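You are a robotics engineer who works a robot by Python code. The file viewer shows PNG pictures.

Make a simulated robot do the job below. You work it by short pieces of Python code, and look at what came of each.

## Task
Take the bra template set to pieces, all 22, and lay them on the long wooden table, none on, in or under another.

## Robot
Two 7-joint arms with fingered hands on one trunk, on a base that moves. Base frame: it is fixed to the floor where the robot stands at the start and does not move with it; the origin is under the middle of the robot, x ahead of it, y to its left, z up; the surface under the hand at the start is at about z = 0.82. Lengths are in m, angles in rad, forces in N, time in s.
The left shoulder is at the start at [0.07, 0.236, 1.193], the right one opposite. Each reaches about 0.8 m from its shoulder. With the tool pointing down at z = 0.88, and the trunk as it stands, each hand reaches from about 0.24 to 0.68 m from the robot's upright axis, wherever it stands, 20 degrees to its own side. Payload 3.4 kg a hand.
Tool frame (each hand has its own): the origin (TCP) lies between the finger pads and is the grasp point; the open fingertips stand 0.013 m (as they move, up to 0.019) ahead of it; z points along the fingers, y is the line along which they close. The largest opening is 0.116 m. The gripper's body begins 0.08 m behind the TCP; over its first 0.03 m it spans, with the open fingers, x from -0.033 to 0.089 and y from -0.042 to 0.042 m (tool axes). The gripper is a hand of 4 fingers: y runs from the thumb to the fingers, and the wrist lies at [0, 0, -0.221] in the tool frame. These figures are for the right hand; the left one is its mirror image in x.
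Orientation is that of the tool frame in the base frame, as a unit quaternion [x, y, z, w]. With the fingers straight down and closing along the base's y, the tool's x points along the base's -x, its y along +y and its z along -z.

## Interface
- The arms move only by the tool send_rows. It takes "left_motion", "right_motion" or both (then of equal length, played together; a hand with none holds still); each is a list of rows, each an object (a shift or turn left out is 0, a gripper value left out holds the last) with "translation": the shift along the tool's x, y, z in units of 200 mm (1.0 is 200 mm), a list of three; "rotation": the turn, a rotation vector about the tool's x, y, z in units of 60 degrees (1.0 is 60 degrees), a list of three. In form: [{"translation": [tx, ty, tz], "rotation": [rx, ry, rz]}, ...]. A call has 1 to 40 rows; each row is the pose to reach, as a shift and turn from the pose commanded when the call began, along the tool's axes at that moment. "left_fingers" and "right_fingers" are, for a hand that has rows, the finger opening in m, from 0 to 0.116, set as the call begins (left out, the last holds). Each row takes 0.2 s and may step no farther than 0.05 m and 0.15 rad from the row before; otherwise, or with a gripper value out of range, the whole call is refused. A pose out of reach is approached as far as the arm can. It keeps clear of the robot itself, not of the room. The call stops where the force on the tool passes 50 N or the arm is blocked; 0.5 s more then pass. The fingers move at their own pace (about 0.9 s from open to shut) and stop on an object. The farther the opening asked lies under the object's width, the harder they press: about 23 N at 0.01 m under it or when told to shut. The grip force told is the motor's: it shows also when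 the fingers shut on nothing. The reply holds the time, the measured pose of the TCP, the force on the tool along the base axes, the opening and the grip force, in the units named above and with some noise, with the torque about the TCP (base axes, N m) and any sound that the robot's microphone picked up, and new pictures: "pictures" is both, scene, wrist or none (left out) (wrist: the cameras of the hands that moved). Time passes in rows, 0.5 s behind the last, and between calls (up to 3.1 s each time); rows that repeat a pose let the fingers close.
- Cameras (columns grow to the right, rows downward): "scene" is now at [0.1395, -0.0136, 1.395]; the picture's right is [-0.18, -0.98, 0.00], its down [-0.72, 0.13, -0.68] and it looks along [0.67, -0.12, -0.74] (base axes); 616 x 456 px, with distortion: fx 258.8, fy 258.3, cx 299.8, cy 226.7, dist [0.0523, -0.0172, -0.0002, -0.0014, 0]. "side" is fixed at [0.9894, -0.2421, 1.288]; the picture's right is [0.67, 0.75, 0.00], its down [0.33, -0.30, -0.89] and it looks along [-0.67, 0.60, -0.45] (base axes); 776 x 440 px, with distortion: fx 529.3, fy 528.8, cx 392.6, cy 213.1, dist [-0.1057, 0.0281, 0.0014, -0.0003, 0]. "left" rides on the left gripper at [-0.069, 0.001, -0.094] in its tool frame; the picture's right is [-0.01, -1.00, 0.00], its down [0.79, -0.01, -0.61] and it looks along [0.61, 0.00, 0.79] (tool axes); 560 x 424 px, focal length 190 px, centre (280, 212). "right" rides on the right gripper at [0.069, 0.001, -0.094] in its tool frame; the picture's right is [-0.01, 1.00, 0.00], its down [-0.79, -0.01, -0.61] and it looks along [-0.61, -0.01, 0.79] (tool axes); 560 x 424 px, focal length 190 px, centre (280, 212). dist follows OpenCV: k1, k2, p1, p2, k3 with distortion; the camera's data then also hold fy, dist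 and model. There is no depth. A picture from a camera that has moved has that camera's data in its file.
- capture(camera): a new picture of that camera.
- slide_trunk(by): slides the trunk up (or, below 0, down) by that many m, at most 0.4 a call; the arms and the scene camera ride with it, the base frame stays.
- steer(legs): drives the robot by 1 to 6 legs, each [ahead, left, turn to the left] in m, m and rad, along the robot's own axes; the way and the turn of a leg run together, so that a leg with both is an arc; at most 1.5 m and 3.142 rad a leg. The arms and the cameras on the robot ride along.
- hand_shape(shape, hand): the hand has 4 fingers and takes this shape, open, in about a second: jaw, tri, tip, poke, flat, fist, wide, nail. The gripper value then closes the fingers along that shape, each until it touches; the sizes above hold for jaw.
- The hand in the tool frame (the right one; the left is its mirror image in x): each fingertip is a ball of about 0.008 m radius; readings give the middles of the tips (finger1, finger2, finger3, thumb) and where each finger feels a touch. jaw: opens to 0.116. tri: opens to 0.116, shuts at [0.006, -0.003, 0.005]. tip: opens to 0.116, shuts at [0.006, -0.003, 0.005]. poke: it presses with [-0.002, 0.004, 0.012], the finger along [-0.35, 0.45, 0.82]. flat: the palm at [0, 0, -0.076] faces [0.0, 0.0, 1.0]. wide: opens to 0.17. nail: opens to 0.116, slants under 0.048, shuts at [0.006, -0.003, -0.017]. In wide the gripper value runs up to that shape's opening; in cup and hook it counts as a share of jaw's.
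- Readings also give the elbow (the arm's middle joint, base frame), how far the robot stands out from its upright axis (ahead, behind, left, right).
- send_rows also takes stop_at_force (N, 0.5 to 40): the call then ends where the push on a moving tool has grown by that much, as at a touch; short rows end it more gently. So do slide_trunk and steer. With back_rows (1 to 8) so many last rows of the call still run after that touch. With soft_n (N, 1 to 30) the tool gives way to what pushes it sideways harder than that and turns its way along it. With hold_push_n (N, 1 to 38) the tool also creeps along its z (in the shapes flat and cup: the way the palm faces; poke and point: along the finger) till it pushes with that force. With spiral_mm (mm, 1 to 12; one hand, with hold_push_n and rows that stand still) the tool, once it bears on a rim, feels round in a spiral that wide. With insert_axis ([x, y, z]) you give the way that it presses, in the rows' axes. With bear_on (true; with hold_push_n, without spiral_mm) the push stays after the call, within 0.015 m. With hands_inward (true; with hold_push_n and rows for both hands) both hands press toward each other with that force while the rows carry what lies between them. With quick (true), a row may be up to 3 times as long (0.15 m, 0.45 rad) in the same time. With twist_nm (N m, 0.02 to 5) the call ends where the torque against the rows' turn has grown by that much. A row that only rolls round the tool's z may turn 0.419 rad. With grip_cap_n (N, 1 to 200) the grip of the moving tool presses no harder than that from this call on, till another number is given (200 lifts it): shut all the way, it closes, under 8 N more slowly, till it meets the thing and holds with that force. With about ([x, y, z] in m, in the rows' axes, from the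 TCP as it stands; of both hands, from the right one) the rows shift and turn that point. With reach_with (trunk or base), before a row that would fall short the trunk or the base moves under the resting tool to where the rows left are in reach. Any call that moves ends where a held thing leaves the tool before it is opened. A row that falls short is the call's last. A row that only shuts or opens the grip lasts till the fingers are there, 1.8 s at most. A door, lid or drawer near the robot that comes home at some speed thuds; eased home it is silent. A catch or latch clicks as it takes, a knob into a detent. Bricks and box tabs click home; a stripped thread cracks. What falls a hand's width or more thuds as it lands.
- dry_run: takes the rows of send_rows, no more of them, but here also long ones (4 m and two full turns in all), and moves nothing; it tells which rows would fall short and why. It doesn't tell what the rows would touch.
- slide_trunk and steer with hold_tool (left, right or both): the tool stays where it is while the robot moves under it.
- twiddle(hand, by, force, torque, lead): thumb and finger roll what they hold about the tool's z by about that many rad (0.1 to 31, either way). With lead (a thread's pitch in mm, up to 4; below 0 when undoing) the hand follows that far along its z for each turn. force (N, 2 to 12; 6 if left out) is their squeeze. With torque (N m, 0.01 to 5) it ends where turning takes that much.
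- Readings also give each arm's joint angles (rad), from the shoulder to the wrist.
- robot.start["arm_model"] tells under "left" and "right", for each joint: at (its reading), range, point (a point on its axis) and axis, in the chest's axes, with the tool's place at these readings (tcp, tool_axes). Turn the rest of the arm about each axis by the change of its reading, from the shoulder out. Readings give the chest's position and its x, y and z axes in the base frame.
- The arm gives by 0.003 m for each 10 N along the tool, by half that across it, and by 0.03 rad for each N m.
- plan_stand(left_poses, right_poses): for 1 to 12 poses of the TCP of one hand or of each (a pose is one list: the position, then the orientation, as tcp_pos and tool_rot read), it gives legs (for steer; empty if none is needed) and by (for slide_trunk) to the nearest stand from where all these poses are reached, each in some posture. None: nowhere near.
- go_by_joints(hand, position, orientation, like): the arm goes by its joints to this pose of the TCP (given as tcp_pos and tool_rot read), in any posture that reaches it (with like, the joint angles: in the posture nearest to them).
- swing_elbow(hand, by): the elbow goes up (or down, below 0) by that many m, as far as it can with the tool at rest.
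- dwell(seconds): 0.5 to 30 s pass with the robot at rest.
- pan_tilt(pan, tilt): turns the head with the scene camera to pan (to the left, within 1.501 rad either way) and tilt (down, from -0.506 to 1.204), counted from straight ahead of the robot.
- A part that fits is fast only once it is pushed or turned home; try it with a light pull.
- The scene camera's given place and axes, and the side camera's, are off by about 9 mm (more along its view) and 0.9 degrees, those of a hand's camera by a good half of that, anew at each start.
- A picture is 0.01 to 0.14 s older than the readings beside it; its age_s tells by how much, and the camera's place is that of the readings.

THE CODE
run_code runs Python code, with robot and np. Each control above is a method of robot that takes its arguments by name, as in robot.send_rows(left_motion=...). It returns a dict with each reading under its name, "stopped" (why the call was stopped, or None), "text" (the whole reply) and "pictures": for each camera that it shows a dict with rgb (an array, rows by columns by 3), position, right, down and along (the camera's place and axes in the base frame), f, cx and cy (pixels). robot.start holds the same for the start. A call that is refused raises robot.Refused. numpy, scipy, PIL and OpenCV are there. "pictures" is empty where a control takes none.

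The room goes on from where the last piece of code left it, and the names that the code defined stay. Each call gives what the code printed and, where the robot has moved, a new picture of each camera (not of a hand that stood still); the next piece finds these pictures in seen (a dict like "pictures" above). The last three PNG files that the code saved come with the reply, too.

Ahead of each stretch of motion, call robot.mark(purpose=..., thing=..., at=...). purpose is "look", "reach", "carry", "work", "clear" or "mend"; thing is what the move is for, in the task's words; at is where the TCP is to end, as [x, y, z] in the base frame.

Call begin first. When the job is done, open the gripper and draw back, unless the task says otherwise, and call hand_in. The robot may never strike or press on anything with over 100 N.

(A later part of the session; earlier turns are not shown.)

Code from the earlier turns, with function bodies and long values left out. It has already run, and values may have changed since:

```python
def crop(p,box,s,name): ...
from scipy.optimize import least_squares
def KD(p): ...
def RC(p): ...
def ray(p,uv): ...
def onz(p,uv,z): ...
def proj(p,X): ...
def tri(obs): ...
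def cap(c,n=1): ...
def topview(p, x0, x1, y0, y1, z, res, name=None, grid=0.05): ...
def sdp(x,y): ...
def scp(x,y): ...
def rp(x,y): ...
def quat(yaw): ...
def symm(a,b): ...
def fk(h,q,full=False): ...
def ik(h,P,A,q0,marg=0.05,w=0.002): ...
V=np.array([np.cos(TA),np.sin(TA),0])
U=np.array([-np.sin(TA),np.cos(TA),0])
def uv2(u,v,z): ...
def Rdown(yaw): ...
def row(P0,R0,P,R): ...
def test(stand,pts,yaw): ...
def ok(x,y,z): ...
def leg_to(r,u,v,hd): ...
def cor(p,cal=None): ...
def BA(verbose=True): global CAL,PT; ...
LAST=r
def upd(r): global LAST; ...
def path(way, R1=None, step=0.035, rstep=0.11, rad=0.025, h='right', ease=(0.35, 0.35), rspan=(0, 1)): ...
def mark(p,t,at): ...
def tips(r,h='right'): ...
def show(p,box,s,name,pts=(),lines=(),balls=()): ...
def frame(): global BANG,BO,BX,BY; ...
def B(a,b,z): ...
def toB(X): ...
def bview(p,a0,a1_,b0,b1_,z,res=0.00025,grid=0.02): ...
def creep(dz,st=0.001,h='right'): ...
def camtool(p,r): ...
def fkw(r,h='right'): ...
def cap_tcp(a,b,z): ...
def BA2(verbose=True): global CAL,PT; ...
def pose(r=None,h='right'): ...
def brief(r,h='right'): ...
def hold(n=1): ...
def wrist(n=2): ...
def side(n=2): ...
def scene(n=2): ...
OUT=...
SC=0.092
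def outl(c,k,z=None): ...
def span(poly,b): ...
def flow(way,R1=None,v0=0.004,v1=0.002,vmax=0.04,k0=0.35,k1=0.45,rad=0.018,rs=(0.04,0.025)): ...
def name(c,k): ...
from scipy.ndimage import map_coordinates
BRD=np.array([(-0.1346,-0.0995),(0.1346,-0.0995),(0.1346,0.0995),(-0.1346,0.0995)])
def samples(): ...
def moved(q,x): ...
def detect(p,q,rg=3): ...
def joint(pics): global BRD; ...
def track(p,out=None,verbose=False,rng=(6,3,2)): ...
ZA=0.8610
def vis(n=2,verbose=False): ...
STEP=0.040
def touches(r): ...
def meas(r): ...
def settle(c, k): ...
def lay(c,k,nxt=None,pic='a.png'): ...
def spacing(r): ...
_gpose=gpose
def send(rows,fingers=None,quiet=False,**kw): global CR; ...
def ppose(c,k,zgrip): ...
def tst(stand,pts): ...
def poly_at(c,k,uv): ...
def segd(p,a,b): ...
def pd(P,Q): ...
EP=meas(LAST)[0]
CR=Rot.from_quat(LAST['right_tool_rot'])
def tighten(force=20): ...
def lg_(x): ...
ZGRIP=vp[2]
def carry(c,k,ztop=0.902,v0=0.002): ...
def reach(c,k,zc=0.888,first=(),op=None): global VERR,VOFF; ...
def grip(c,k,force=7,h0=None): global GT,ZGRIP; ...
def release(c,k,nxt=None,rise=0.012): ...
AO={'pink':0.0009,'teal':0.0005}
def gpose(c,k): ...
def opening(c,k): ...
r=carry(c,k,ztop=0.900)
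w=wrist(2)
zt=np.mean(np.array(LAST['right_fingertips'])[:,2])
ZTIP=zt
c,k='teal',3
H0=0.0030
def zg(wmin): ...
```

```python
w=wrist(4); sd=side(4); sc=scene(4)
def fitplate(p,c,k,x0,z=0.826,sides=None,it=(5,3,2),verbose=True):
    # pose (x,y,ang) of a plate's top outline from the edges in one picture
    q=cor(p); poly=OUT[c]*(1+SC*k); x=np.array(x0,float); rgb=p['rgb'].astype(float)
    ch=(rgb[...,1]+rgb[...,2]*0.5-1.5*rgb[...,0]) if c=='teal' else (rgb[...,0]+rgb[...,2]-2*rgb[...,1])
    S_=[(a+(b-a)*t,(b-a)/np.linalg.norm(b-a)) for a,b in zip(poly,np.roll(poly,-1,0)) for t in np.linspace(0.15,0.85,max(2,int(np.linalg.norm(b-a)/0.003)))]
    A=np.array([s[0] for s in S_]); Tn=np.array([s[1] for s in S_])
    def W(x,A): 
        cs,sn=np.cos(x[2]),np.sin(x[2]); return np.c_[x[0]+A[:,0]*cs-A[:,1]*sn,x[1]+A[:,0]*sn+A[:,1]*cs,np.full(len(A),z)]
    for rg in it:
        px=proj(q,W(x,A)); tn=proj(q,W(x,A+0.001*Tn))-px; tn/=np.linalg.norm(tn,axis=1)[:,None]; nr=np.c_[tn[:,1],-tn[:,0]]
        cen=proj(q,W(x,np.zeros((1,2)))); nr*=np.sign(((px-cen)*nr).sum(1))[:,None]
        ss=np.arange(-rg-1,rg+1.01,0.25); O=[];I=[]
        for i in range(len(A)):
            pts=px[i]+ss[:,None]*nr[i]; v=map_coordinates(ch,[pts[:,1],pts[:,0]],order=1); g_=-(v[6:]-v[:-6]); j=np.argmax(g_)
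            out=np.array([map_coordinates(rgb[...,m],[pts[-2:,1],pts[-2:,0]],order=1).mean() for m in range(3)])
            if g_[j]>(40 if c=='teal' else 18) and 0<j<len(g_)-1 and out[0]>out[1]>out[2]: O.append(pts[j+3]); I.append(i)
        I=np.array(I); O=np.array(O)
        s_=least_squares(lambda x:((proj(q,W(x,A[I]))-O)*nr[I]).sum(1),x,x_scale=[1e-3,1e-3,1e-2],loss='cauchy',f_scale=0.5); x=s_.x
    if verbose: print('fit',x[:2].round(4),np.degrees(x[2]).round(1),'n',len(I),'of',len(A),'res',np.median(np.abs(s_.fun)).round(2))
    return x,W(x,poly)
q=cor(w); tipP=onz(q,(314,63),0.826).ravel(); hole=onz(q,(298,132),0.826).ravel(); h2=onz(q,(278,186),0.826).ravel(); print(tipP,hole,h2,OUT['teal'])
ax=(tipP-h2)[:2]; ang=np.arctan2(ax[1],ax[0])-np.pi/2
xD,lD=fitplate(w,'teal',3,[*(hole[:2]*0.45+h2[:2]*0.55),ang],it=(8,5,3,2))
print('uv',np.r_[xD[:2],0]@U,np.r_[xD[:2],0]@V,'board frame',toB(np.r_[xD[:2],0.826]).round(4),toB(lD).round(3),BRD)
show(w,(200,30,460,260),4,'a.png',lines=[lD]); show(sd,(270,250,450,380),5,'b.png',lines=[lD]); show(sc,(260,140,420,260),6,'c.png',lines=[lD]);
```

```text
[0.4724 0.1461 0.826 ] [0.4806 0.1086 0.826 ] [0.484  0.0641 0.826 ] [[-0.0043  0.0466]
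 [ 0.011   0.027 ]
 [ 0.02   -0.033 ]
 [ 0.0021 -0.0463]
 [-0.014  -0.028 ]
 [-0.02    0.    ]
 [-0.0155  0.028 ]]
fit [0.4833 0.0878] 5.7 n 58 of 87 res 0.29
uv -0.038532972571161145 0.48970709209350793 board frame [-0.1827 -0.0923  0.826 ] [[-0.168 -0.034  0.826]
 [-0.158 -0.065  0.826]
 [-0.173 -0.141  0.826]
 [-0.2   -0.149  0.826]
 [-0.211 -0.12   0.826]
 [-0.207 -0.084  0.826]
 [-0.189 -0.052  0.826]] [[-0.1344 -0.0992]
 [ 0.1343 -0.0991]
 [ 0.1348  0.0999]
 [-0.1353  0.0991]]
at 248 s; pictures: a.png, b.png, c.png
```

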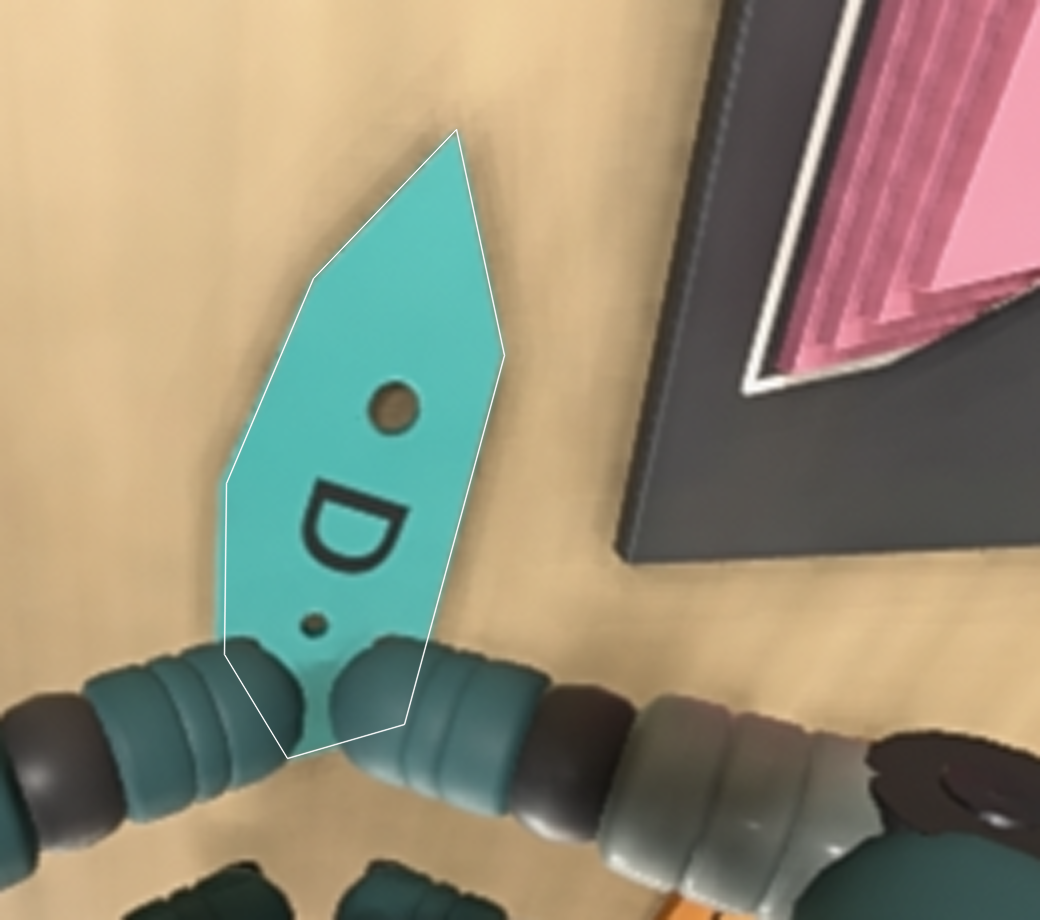

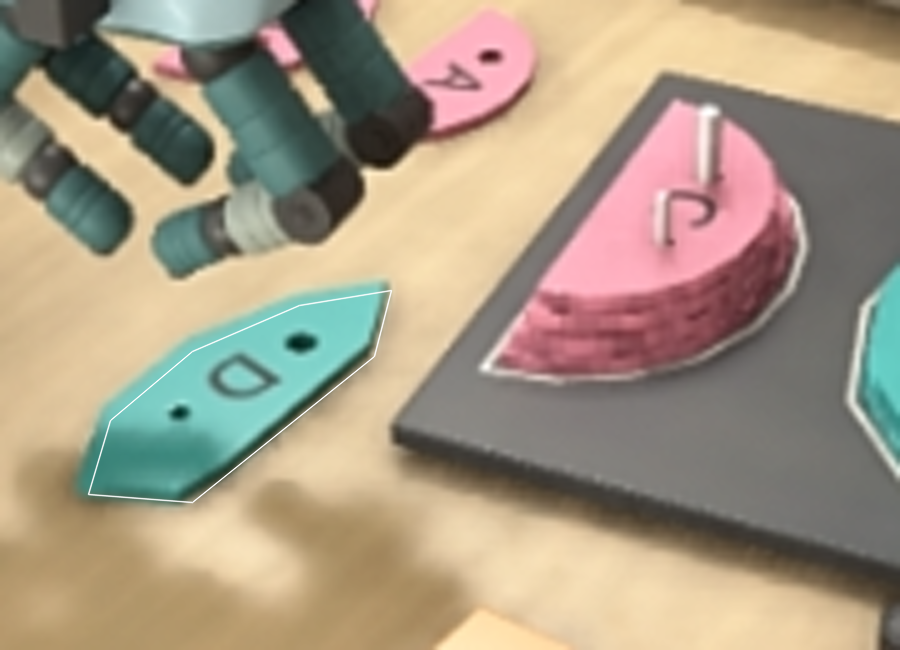

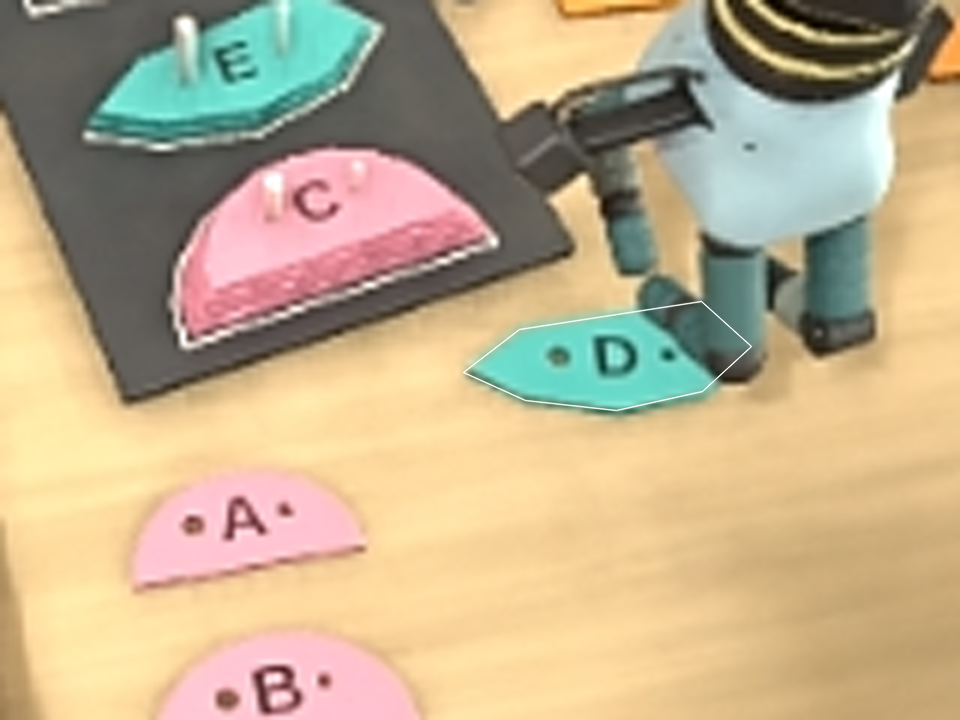

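```python
c,k='teal',3
t,d,m,w1,w2=gpose(c,k)
def tgrasp(x,z): 
    a=x[2]+d; return np.array([x[0]+(m+0.0005)*np.cos(a),x[1]+(m+0.0005)*np.sin(a),z]),Rdown(a-np.pi/2)
g,Rg=tgrasp(xD,0.8160); P,R=pose(); mark('mend',name(c,k),g)
rows=flow([[g[0],g[1],0.852],g],Rg,v0=0.004,k0=0.4,v1=0.002,rs=(0.002,0.02))
dr=robot.dry_run(right_motion=rows)['text']; assert 'short' not in dr,dr
r=send(rows,0.047,quiet=True); brief(r); print(len(rows),r['right_fingertips'])
w=wrist(3); xD2,lD=fitplate(w,c,k,xD,it=(6,3,2)); g2,Rg2=tgrasp(xD2,0.816)
print('hand-target in tool axes mm',(CR.inv().apply(EP-g2)*1000).round(1),'yaw',np.degrees((Rg2.inv()*CR).as_rotvec()).round(1))
show(w,(170,80,400,300),4,'a.png',lines=[lD]);
```

```text
t250.4 est [0.4822 0.0871 0.8172] B [-0.184  -0.0925] yaw -78.6 tilt [ 0.004 -0.001] F [0.2, -0.1, 0.0] w 0.0457 g 0.1 stop None
9 [[0.0193, 0.0275, -0.0133], [-0.0187, 0.0282, -0.0143], [-0.0191, -0.028, -0.013], [0.018, -0.028, -0.0146]]
fit [0.4828 0.0866] 6.2 n 41 of 87 res 0.17
hand-target in tool axes mm [ 0.6  0.5 -1.2] yaw [-0.1 -0.1  0.5]
at 250 s; pictures: scene, right, side, a.png
```

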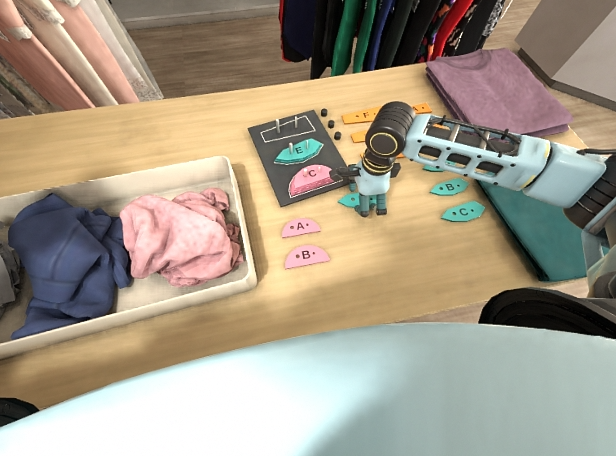

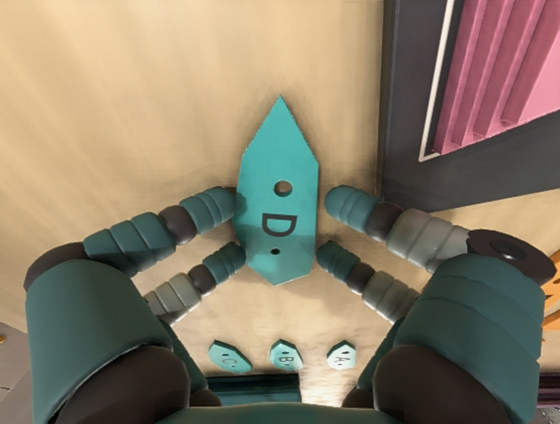

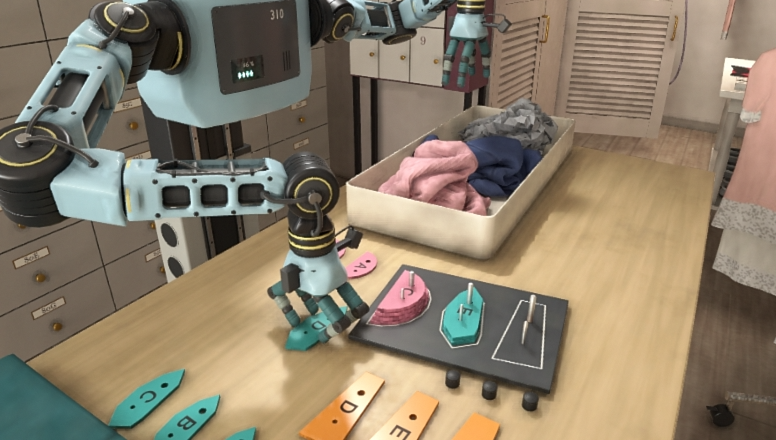

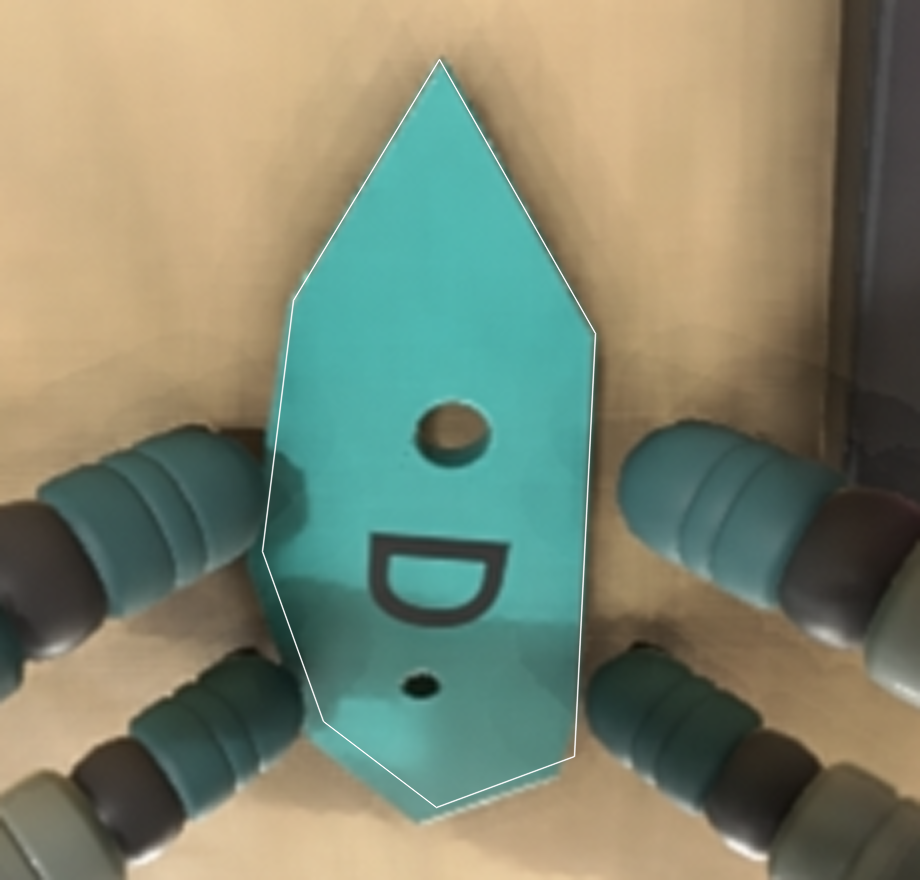

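```python
P,R=pose(); g=P+R.apply([0,-0.0018,0]); g[2]=0.8143
r=send([row(P,R,g,R)]*2,quiet=True); brief(r); print(r['right_fingertips'])
def rep(r):
    T=touches(r); f=np.array(r['right_fingertips'])
    print('g',r['right_grasp_force'],'F',r['right_ft_force'],r.get('right_mean force'),'tips',np.round(spacing(r),4),'y',(f[:,1]*1000).round(1),'z',(f[:,2]*1000).round(1))
    print('   touch rel. to tip (dx,inward,down):',[None if x is None else (round((x[0]-a[0])*1000,1),round((abs(a[1])-abs(x[1]))*1000,1),round((x[2]-a[2])*1000,1)) for x,a in zip(T,f.tolist())])
if 1.0<r['right_ft_force'][2]<9:
    r=send(hold(1),0.0,grip_cap_n=7,quiet=True); rep(r); print(EP,w1,w2)
w=wrist(3); show(w,(170,80,400,300),4,'a.png');
```

```text
t251.0 est [0.4804 0.0866 0.815 ] B [-0.1858 -0.0921] yaw -78.6 tilt [ 0.002 -0.001] F [-0.3, -0.5, 1.0] w 0.0458 g 0.0 stop None
    right_touch: [-, -, [-0.0178, -0.0221, -0.0098], [0.0142, -0.0271, -0.005]]
[[0.0193, 0.0275, -0.0133], [-0.0187, 0.0282, -0.0143], [-0.0191, -0.028, -0.013], [0.018, -0.028, -0.0146]]
at 251 s; pictures: scene, side, a.png
```

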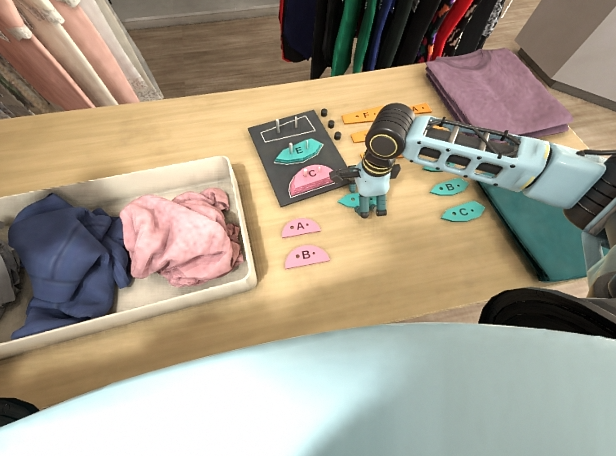

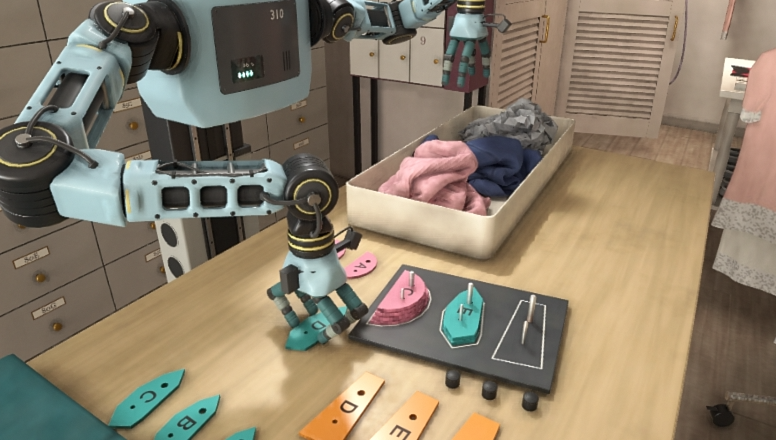

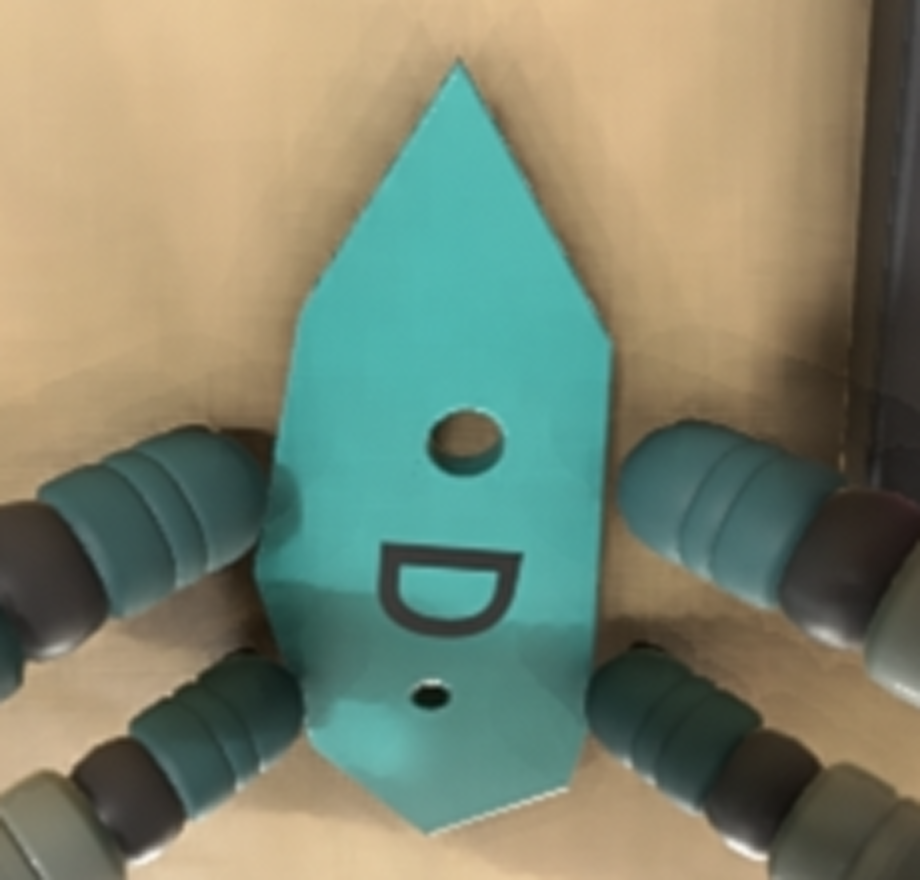

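```python
P,R=pose(); g=P-[0,0,0.002]
r=send([row(P,R,g,R)]*3,quiet=True); rep(r); print(EP)
if r['right_ft_force'][2]<10:
    r=send(hold(1),0.0,grip_cap_n=7,quiet=True); rep(r); print(EP,w1,w2)
w=wrist(3); show(w,(170,80,400,300),4,'a.png');
```

```text
g 0.1 F [1.3, -1.4, 7.4] [1.28, -0.29, 6.41] tips [0.0544 0.0562] y [ 27.5  28.2 -28.  -26.9] z [-13.3 -14.3 -13.  -14.2]
   touch rel. to tip (dx,inward,down): [(0.0, -0.3, 8.2), (-0.4, 5.9, 4.7), (1.0, 1.8, 7.0), (-2.7, -0.8, 9.1)]
[0.4801 0.0865 0.8132]
g 0.0 F [1.0, -1.0, 7.2] [0.96, -0.56, 5.78] tips [0.045  0.0558] y [ 23.4  28.2 -27.6 -21.6] z [-16.1 -14.3 -15.5 -17.2]
   touch rel. to tip (dx,inward,down): [(-1.0, 3.0, 7.5), (-0.1, 4.3, 5.1), None, (-2.0, 1.9, 8.4)]
[0.4802 0.0868 0.8133] 0.039113353970824064 0.04293124427615198
at 253 s; pictures: scene, right, side, a.png
```

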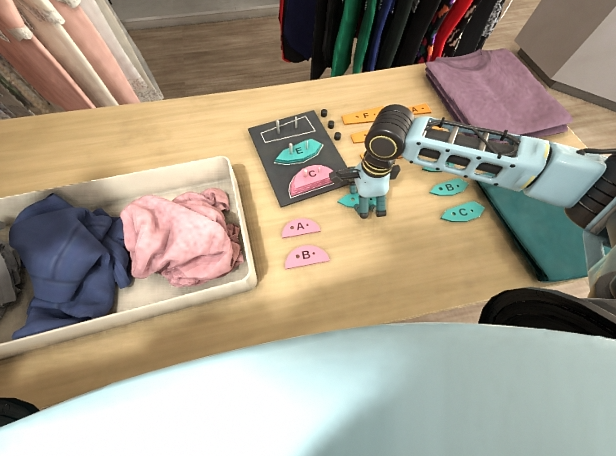

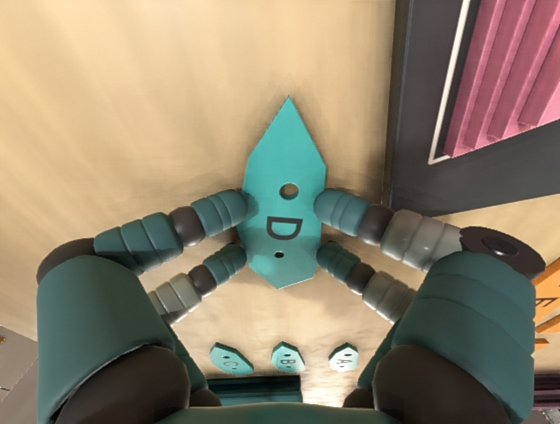

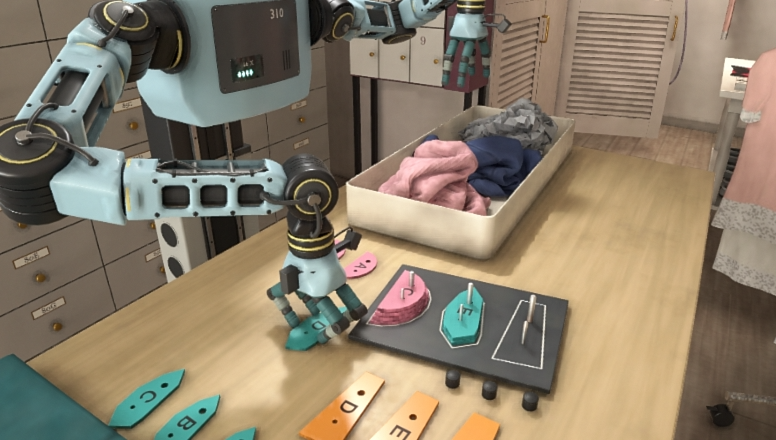

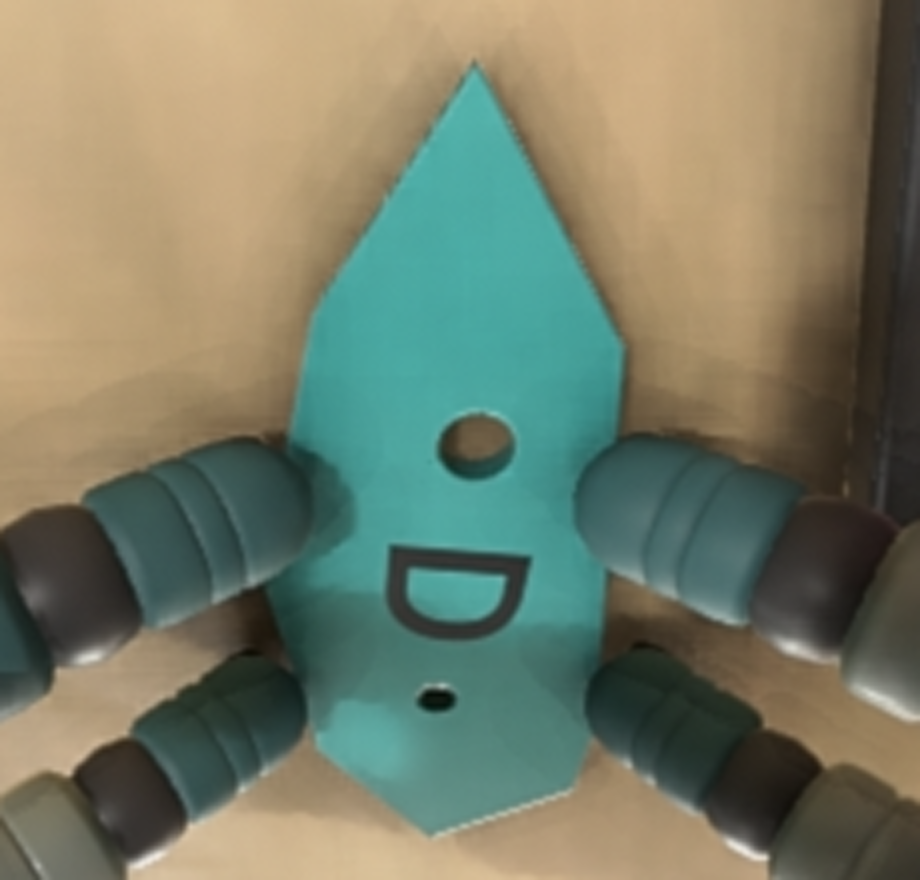

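```python
P,R=pose(); g=P+[0,0,0.0012]
r=send([row(P,R,g,R)]*4,0.0,grip_cap_n=10,quiet=True); rep(r); print(EP,r['right_width'],r['time'])
w=wrist(3); show(w,(170,80,400,300),4,'a.png');
```

```text
g 9.9 F [-1.4, -0.5, 4.7] [-0.3, 0.56, 4.37] tips [0.0438 0.0473] y [ 22.2  24.2 -23.1 -21.6] z [-17.1 -15.5 -17.3 -17.2]
   touch rel. to tip (dx,inward,down): [(-5.9, 0.9, 7.7), (-3.7, 1.1, 7.5), (4.0, 0.4, 8.5), (-4.2, 0.7, 8.1)]
[0.4803 0.087  0.8143] 0.0297 253.9
at 254 s; pictures: scene, right, side, a.png
```

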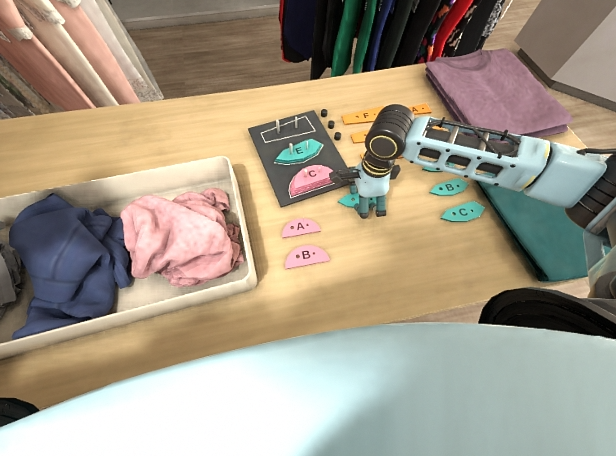

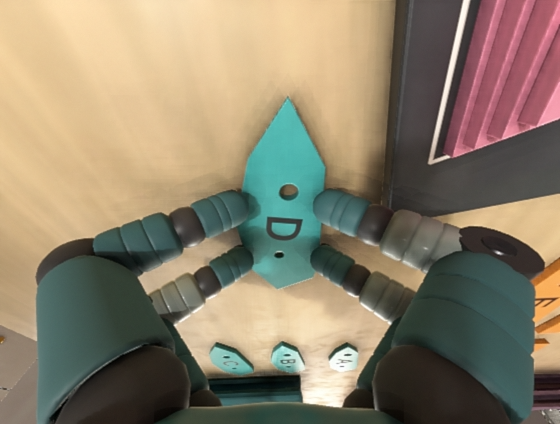

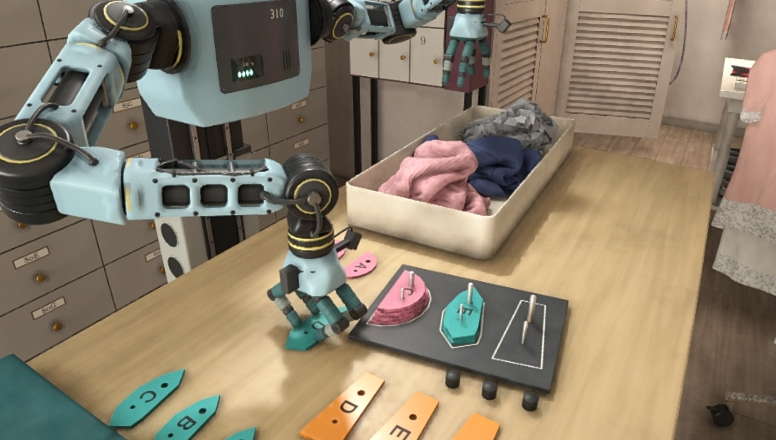

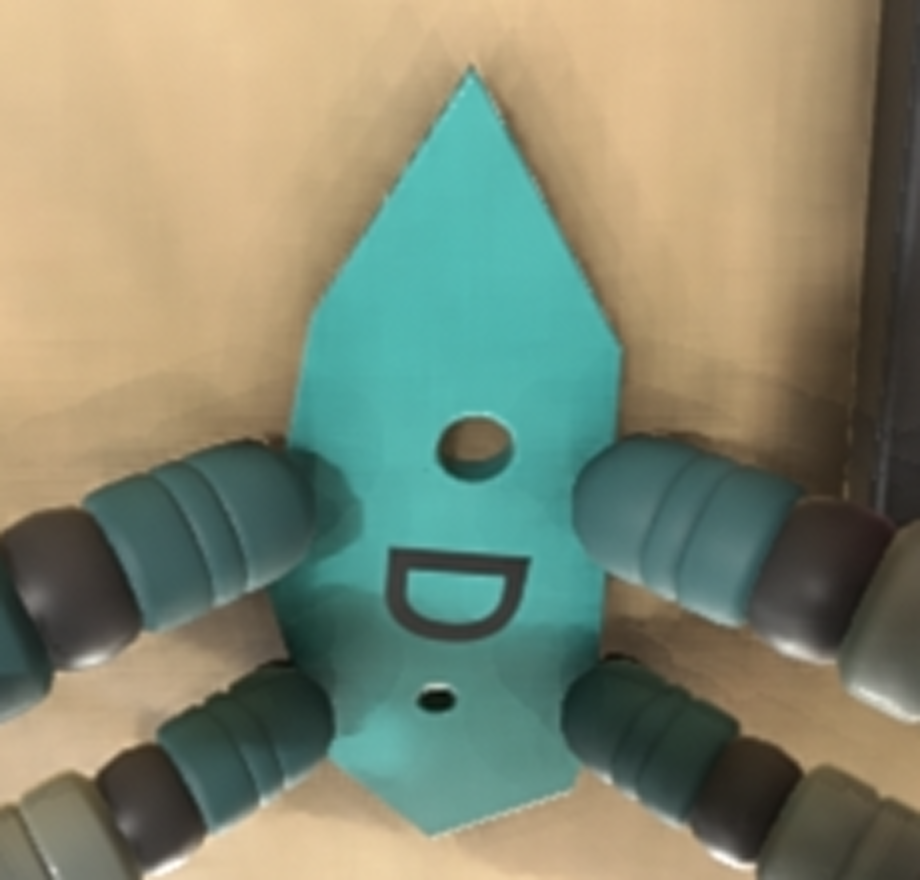

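```python
ZGRIP=0.8155-0.005*(k+1)+STEP
tp,Rp=ppose(c,k,ZGRIP); P,R=pose(); mark('mend',name(c,k),tp); print(tp)
rows=flow([[P[0],P[1],0.834],[tp[0],tp[1],0.832],tp],Rp,v0=0.002,k0=0.4,v1=0.002,k1=0.5,rs=(0.012,0.012))
dr=robot.dry_run(right_motion=rows)['text']; assert 'short' not in dr,dr
r=send(rows,quiet=True); print(len(rows),r['stopped'],EP); rep(r)
w=wrist(2); show(w,(100,60,460,340),2,'a.png')
assert not r['stopped'] and spacing(r)[0]>0.04
release(c,k,('pink',2))
```

```text
[ 0.4064 -0.0252  0.8155]
14 None [ 0.4061 -0.0249  0.8149]
g 9.6 F [0.2, 0.7, 5.5] None tips [0.0438 0.0468] y [ 22.2  24.2 -22.6 -21.6] z [-17.1 -15.5 -16.3 -17.2]
   touch rel. to tip (dx,inward,down): [(-5.9, 0.9, 8.3), (-2.0, 0.8, 7.6), (2.8, 0.3, 8.1), (-4.4, 1.6, 9.4)]
released teal 3 F [-0.6, 0.4, 0.8] w 0.0465 None None []
at 261 s; pictures: scene, right, side, a.png, c.png
```

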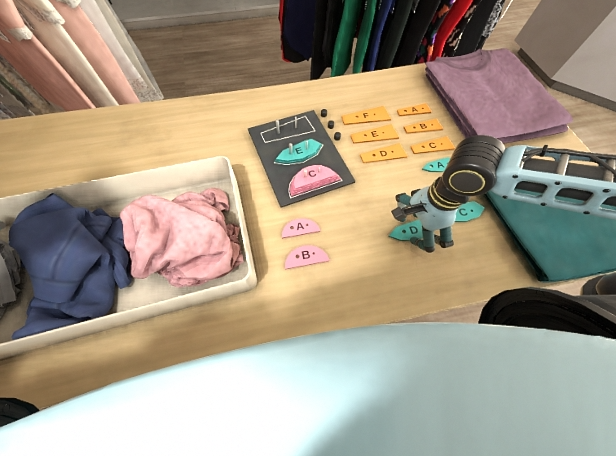

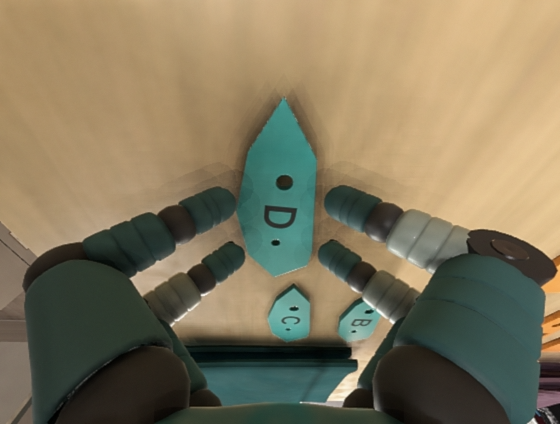

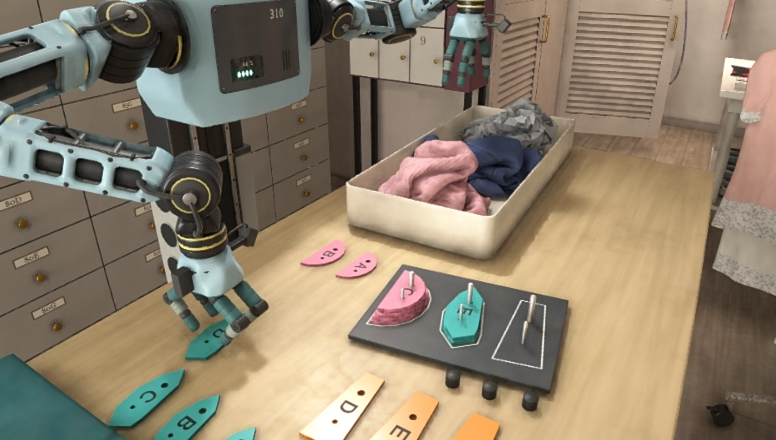

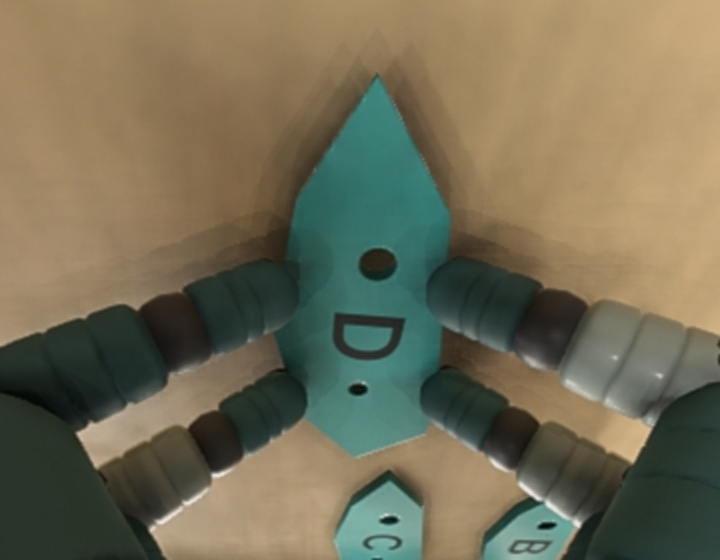

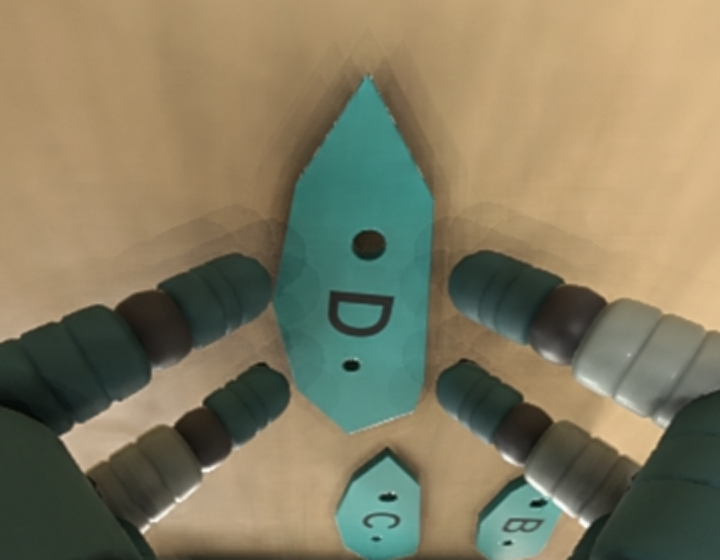

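```python
print(LAST['right_fingertips'])
OMAP=np.array([[0.038,0.0260,-0.0162],[0.047,0.0280,-0.0139],[0.055,0.0302,-0.0116],[0.067,0.0338,-0.0085]])
H0=0.0030
def opening(c,k): return max(0.047,float(np.interp(max(_gpose(c,k)[3:])/2+0.0055,OMAP[:,1],OMAP[:,0])))
def gpose(c,k):
    t,d,m,w1,w2=_gpose(c,k); t=t+AO.get(c,0)*BX; t[2]=ZA-0.005*k+H0+np.interp(opening(c,k),OMAP[:,0],OMAP[:,2]); return t,d,m,w1,w2
def state(c,k):
    t=gpose(c,k)[0]; vp,vy,p,n,e=vis(2); f=np.array(LAST['right_fingertips']); Fz=LAST['right_ft_force'][2]
    rep(LAST); print('   a,b err',((toB(vp)-toB(t))*1000)[:2].round(1),'h',((vp[2]-f[:,2]-ZA+0.005*k)*1000).round(1),'TCP-top %.1f'%((vp[2]-ZA+0.005*k)*1000),'widths',np.round(gpose(c,k)[3:],4))
    return vp,p
c,k='pink',2; print(opening(c,k),gpose(c,k)[0])
p=reach(c,k); vp,p=state(c,k)
```

```text
[[0.0186, 0.0282, -0.0139], [-0.0193, 0.0295, -0.0125], [-0.0189, -0.0284, -0.0143], [0.0189, -0.0282, -0.0139]]
0.047 [0.5283 0.2111 0.8401]
reach pink 2 15 rows; err mm [0.2 1.5 1.5] yaw err -0.0 n 138 res 0.10 F [0.5, 0.3, 4.1] touch [[0.0163, 0.0233, -0.009], [-0.0175, 0.0244, -0.009], [-0.018, -0.0229, -0.0096], [0.0193, -0.0238, -0.0099]] voff [0.7 0.3 0.5] tips [[28.2, -13.9], [27.8, -13.3], [-28.4, -14.4], [-28.2, -13.9]]
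g 0.1 F [0.5, 0.3, 4.1] None tips [0.0564 0.0562] y [ 28.2  27.8 -28.4 -28.2] z [-13.9 -13.3 -14.4 -13.9]
   touch rel. to tip (dx,inward,down): [(-2.3, 4.9, 4.9), (1.8, 3.4, 4.3), (1.2, 5.5, 4.8), (0.4, 4.4, 4.0)]
   a,b err [0.2 1.5] h [4.5 3.9 5.  4.5] TCP-top -9.4 widths [0.0445 0.0445]
at 264 s; pictures: scene, right, side, b.png
```

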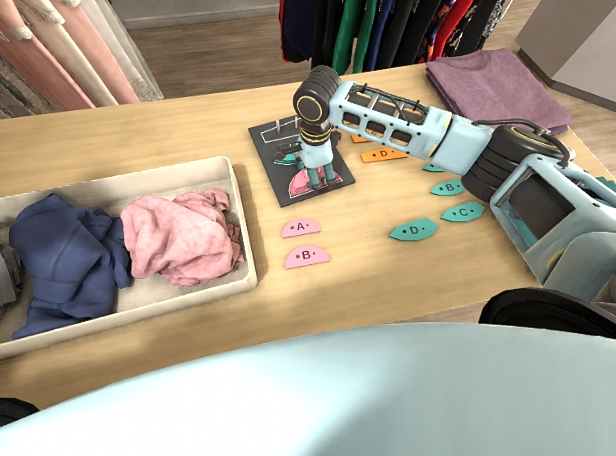

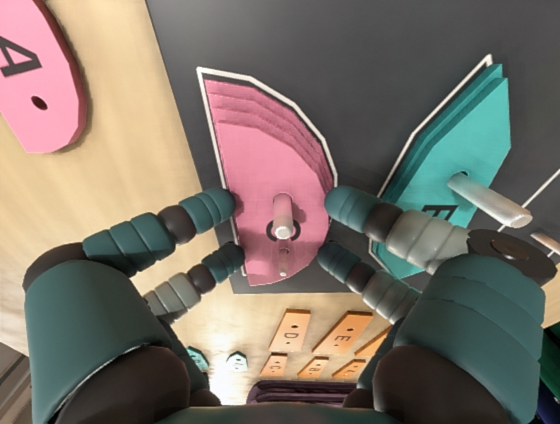

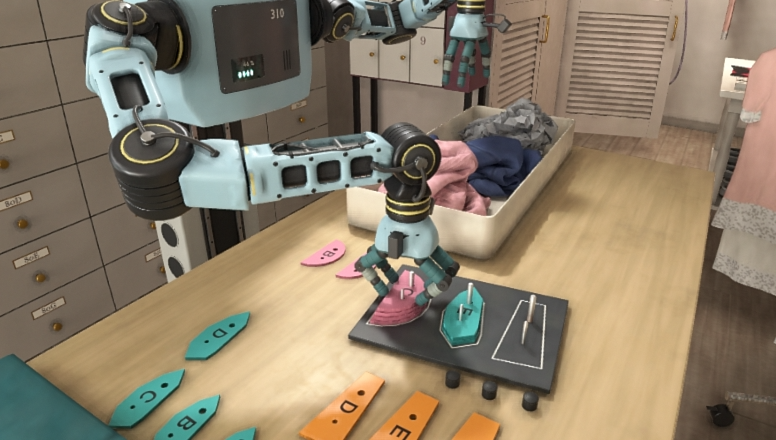

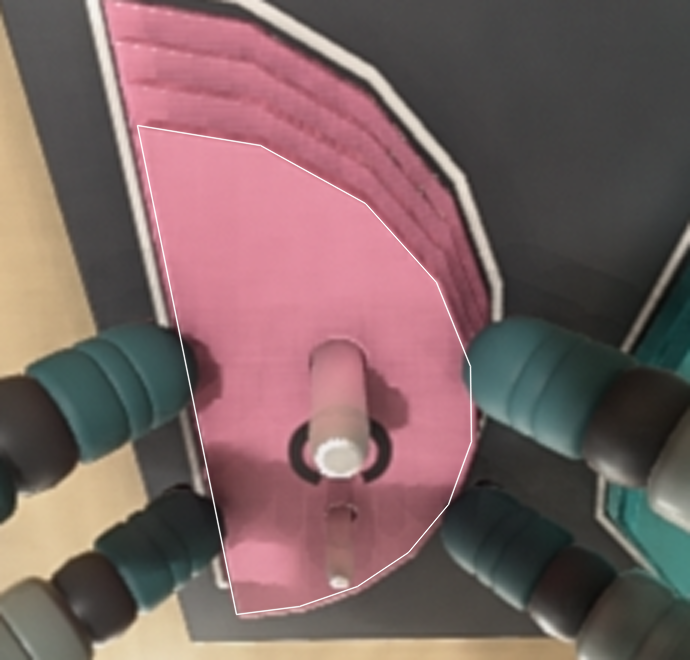

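```python
r=send(hold(1),0.0,grip_cap_n=10,quiet=True); print(r['time']); vp,p=state(c,k); ZGRIP=vp[2]
show(p,(170,80,400,300),3,'g.png',lines=[outl(c,k)]);
```

```text
265.3
g 8.1 F [0.9, 0.1, 9.0] [-0.25, -0.22, 4.86] tips [0.0487 0.0485] y [ 24.1  24.2 -24.3 -24.6] z [-16.3 -15.4 -15.9 -16.4]
   touch rel. to tip (dx,inward,down): [None, None, None, None]
   a,b err [-0.8  1.4] h [6.  5.1 5.6 6.1] TCP-top -10.3 widths [0.0445 0.0445]
at 266 s; pictures: scene, right, side, g.png
```

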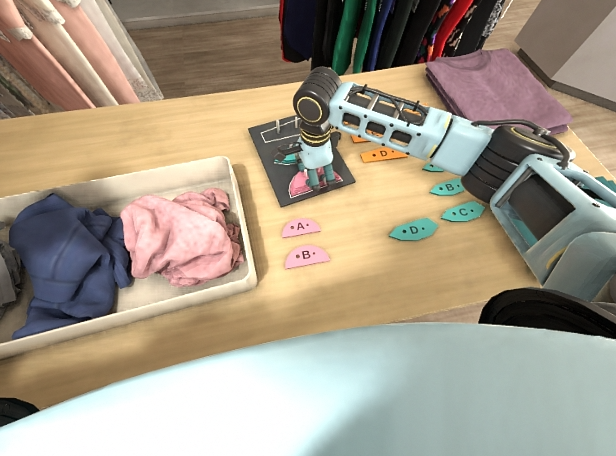

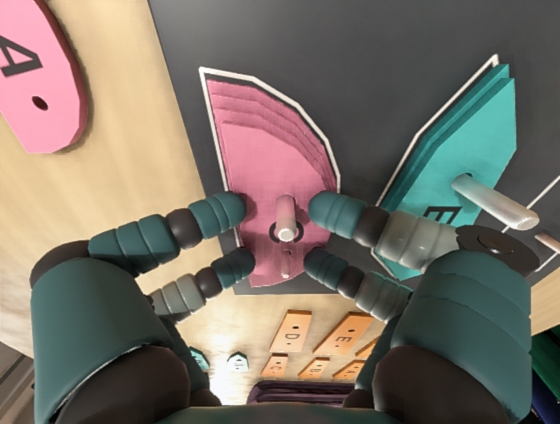

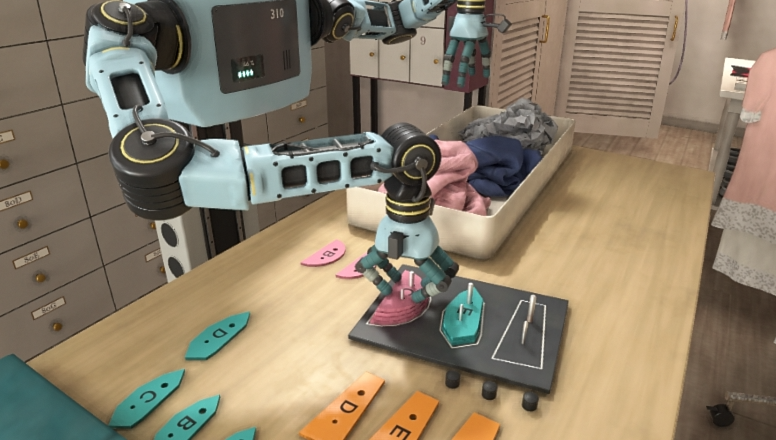

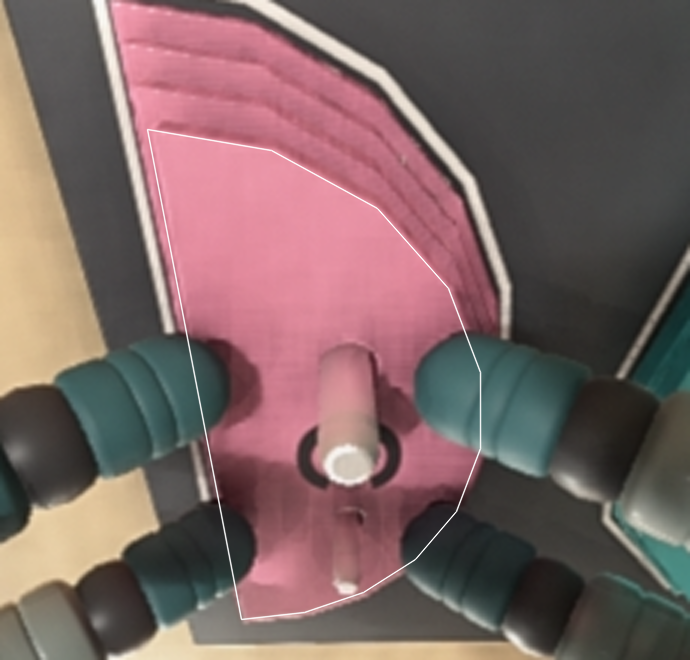

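```python
def tips_now():
    dr=robot.dry_run(right_motion=hold(1)); F=np.array(dr['right fingertips at the last pose, as now bent (base frame)']); return (CR.inv().apply(F-EP)*1000).round(1)
print(np.mean([tips_now() for i in range(3)],0)); print(LAST['text'])
w=wrist(4); show(w,(215,150,345,290),6,'a.png',lines=[outl(c,k)]);
sd=side(4); show(sd,(350,220,470,340),7,'b.png');
```

```text
[[ 17.4  18.2 -19.1]
 [-20.2  18.1 -19.1]
 [-20.7 -23.  -17.1]
 [ 17.8 -22.5 -18.1]]
time: 265.3
left_tcp_pos: [0.2259, 0.6751, 1.0565]
left_tool_rot: [-0.127, 0.992, -0.001, -0.001]
left_ft_force: [-0.4, -0.6, 0.1]
left_mean force: [0.08, 0.02, -0.34]
left_ft_torque: [-0.05, 0.0, 0.0]
left_width: 0.1158
left_grasp_force: 0.1
left_shape: jaw
left_fingertips: [[-0.0195, 0.0655, 0.0055], [0.0195, 0.0664, 0.005], [0.0186, -0.0663, 0.0052], [-0.0184, -0.0658, 0.0051]]
left_joint angles: [-0.475, 1.349, 0.895, 2.182, -1.497, 2.018, -1.087]
left_elbow: [-0.0485, 0.7067, 1.1431]
right_tcp_pos: [0.5265, 0.2127, 0.8423]
right_tool_rot: [0.536, 0.844, 0.001, 0.002]
right_ft_force: [0.9, 0.1, 9.0]
right_mean force: [-0.25, -0.22, 4.86]
right_ft_torque: [-0.04, -0.03, -0.05]
right_width: 0.035
right_grasp_force: 8.1
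right_shape: nail
right_fingertips: [[0.019, 0.0241, -0.0163], [-0.019, 0.0242, -0.0154], [-0.0196, -0.0243, -0.0159], [0.0194, -0.0246, -0.0164]]
right_joint angles: [1.051, 0.51, -1.248, 1.513, 1.117, -1.585, 0.742]
right_elbow: [0.3862, -0.0623, 1.072]
right joints allow a turn about the tool's z of: [2.967, -3.84]
trunk travel left (down, up): [-0.695, 0.245]
robot x, y, heading: [0.0183, 0.2009, 0.255]
stands out: [0.577, 0.263, 0.576, 0.417]
chest position: [0.0178, 0.2002, 1.1868]
chest axes: [[0.9671, 0.2544, -0.0016], [-0.2544, 0.9671, -0.0012], [0.0013, 0.0016, 1.0]]
head pan, tilt: [-0.201, 1.119]
at 266 s; pictures: scene, side, a.png, b.png
```

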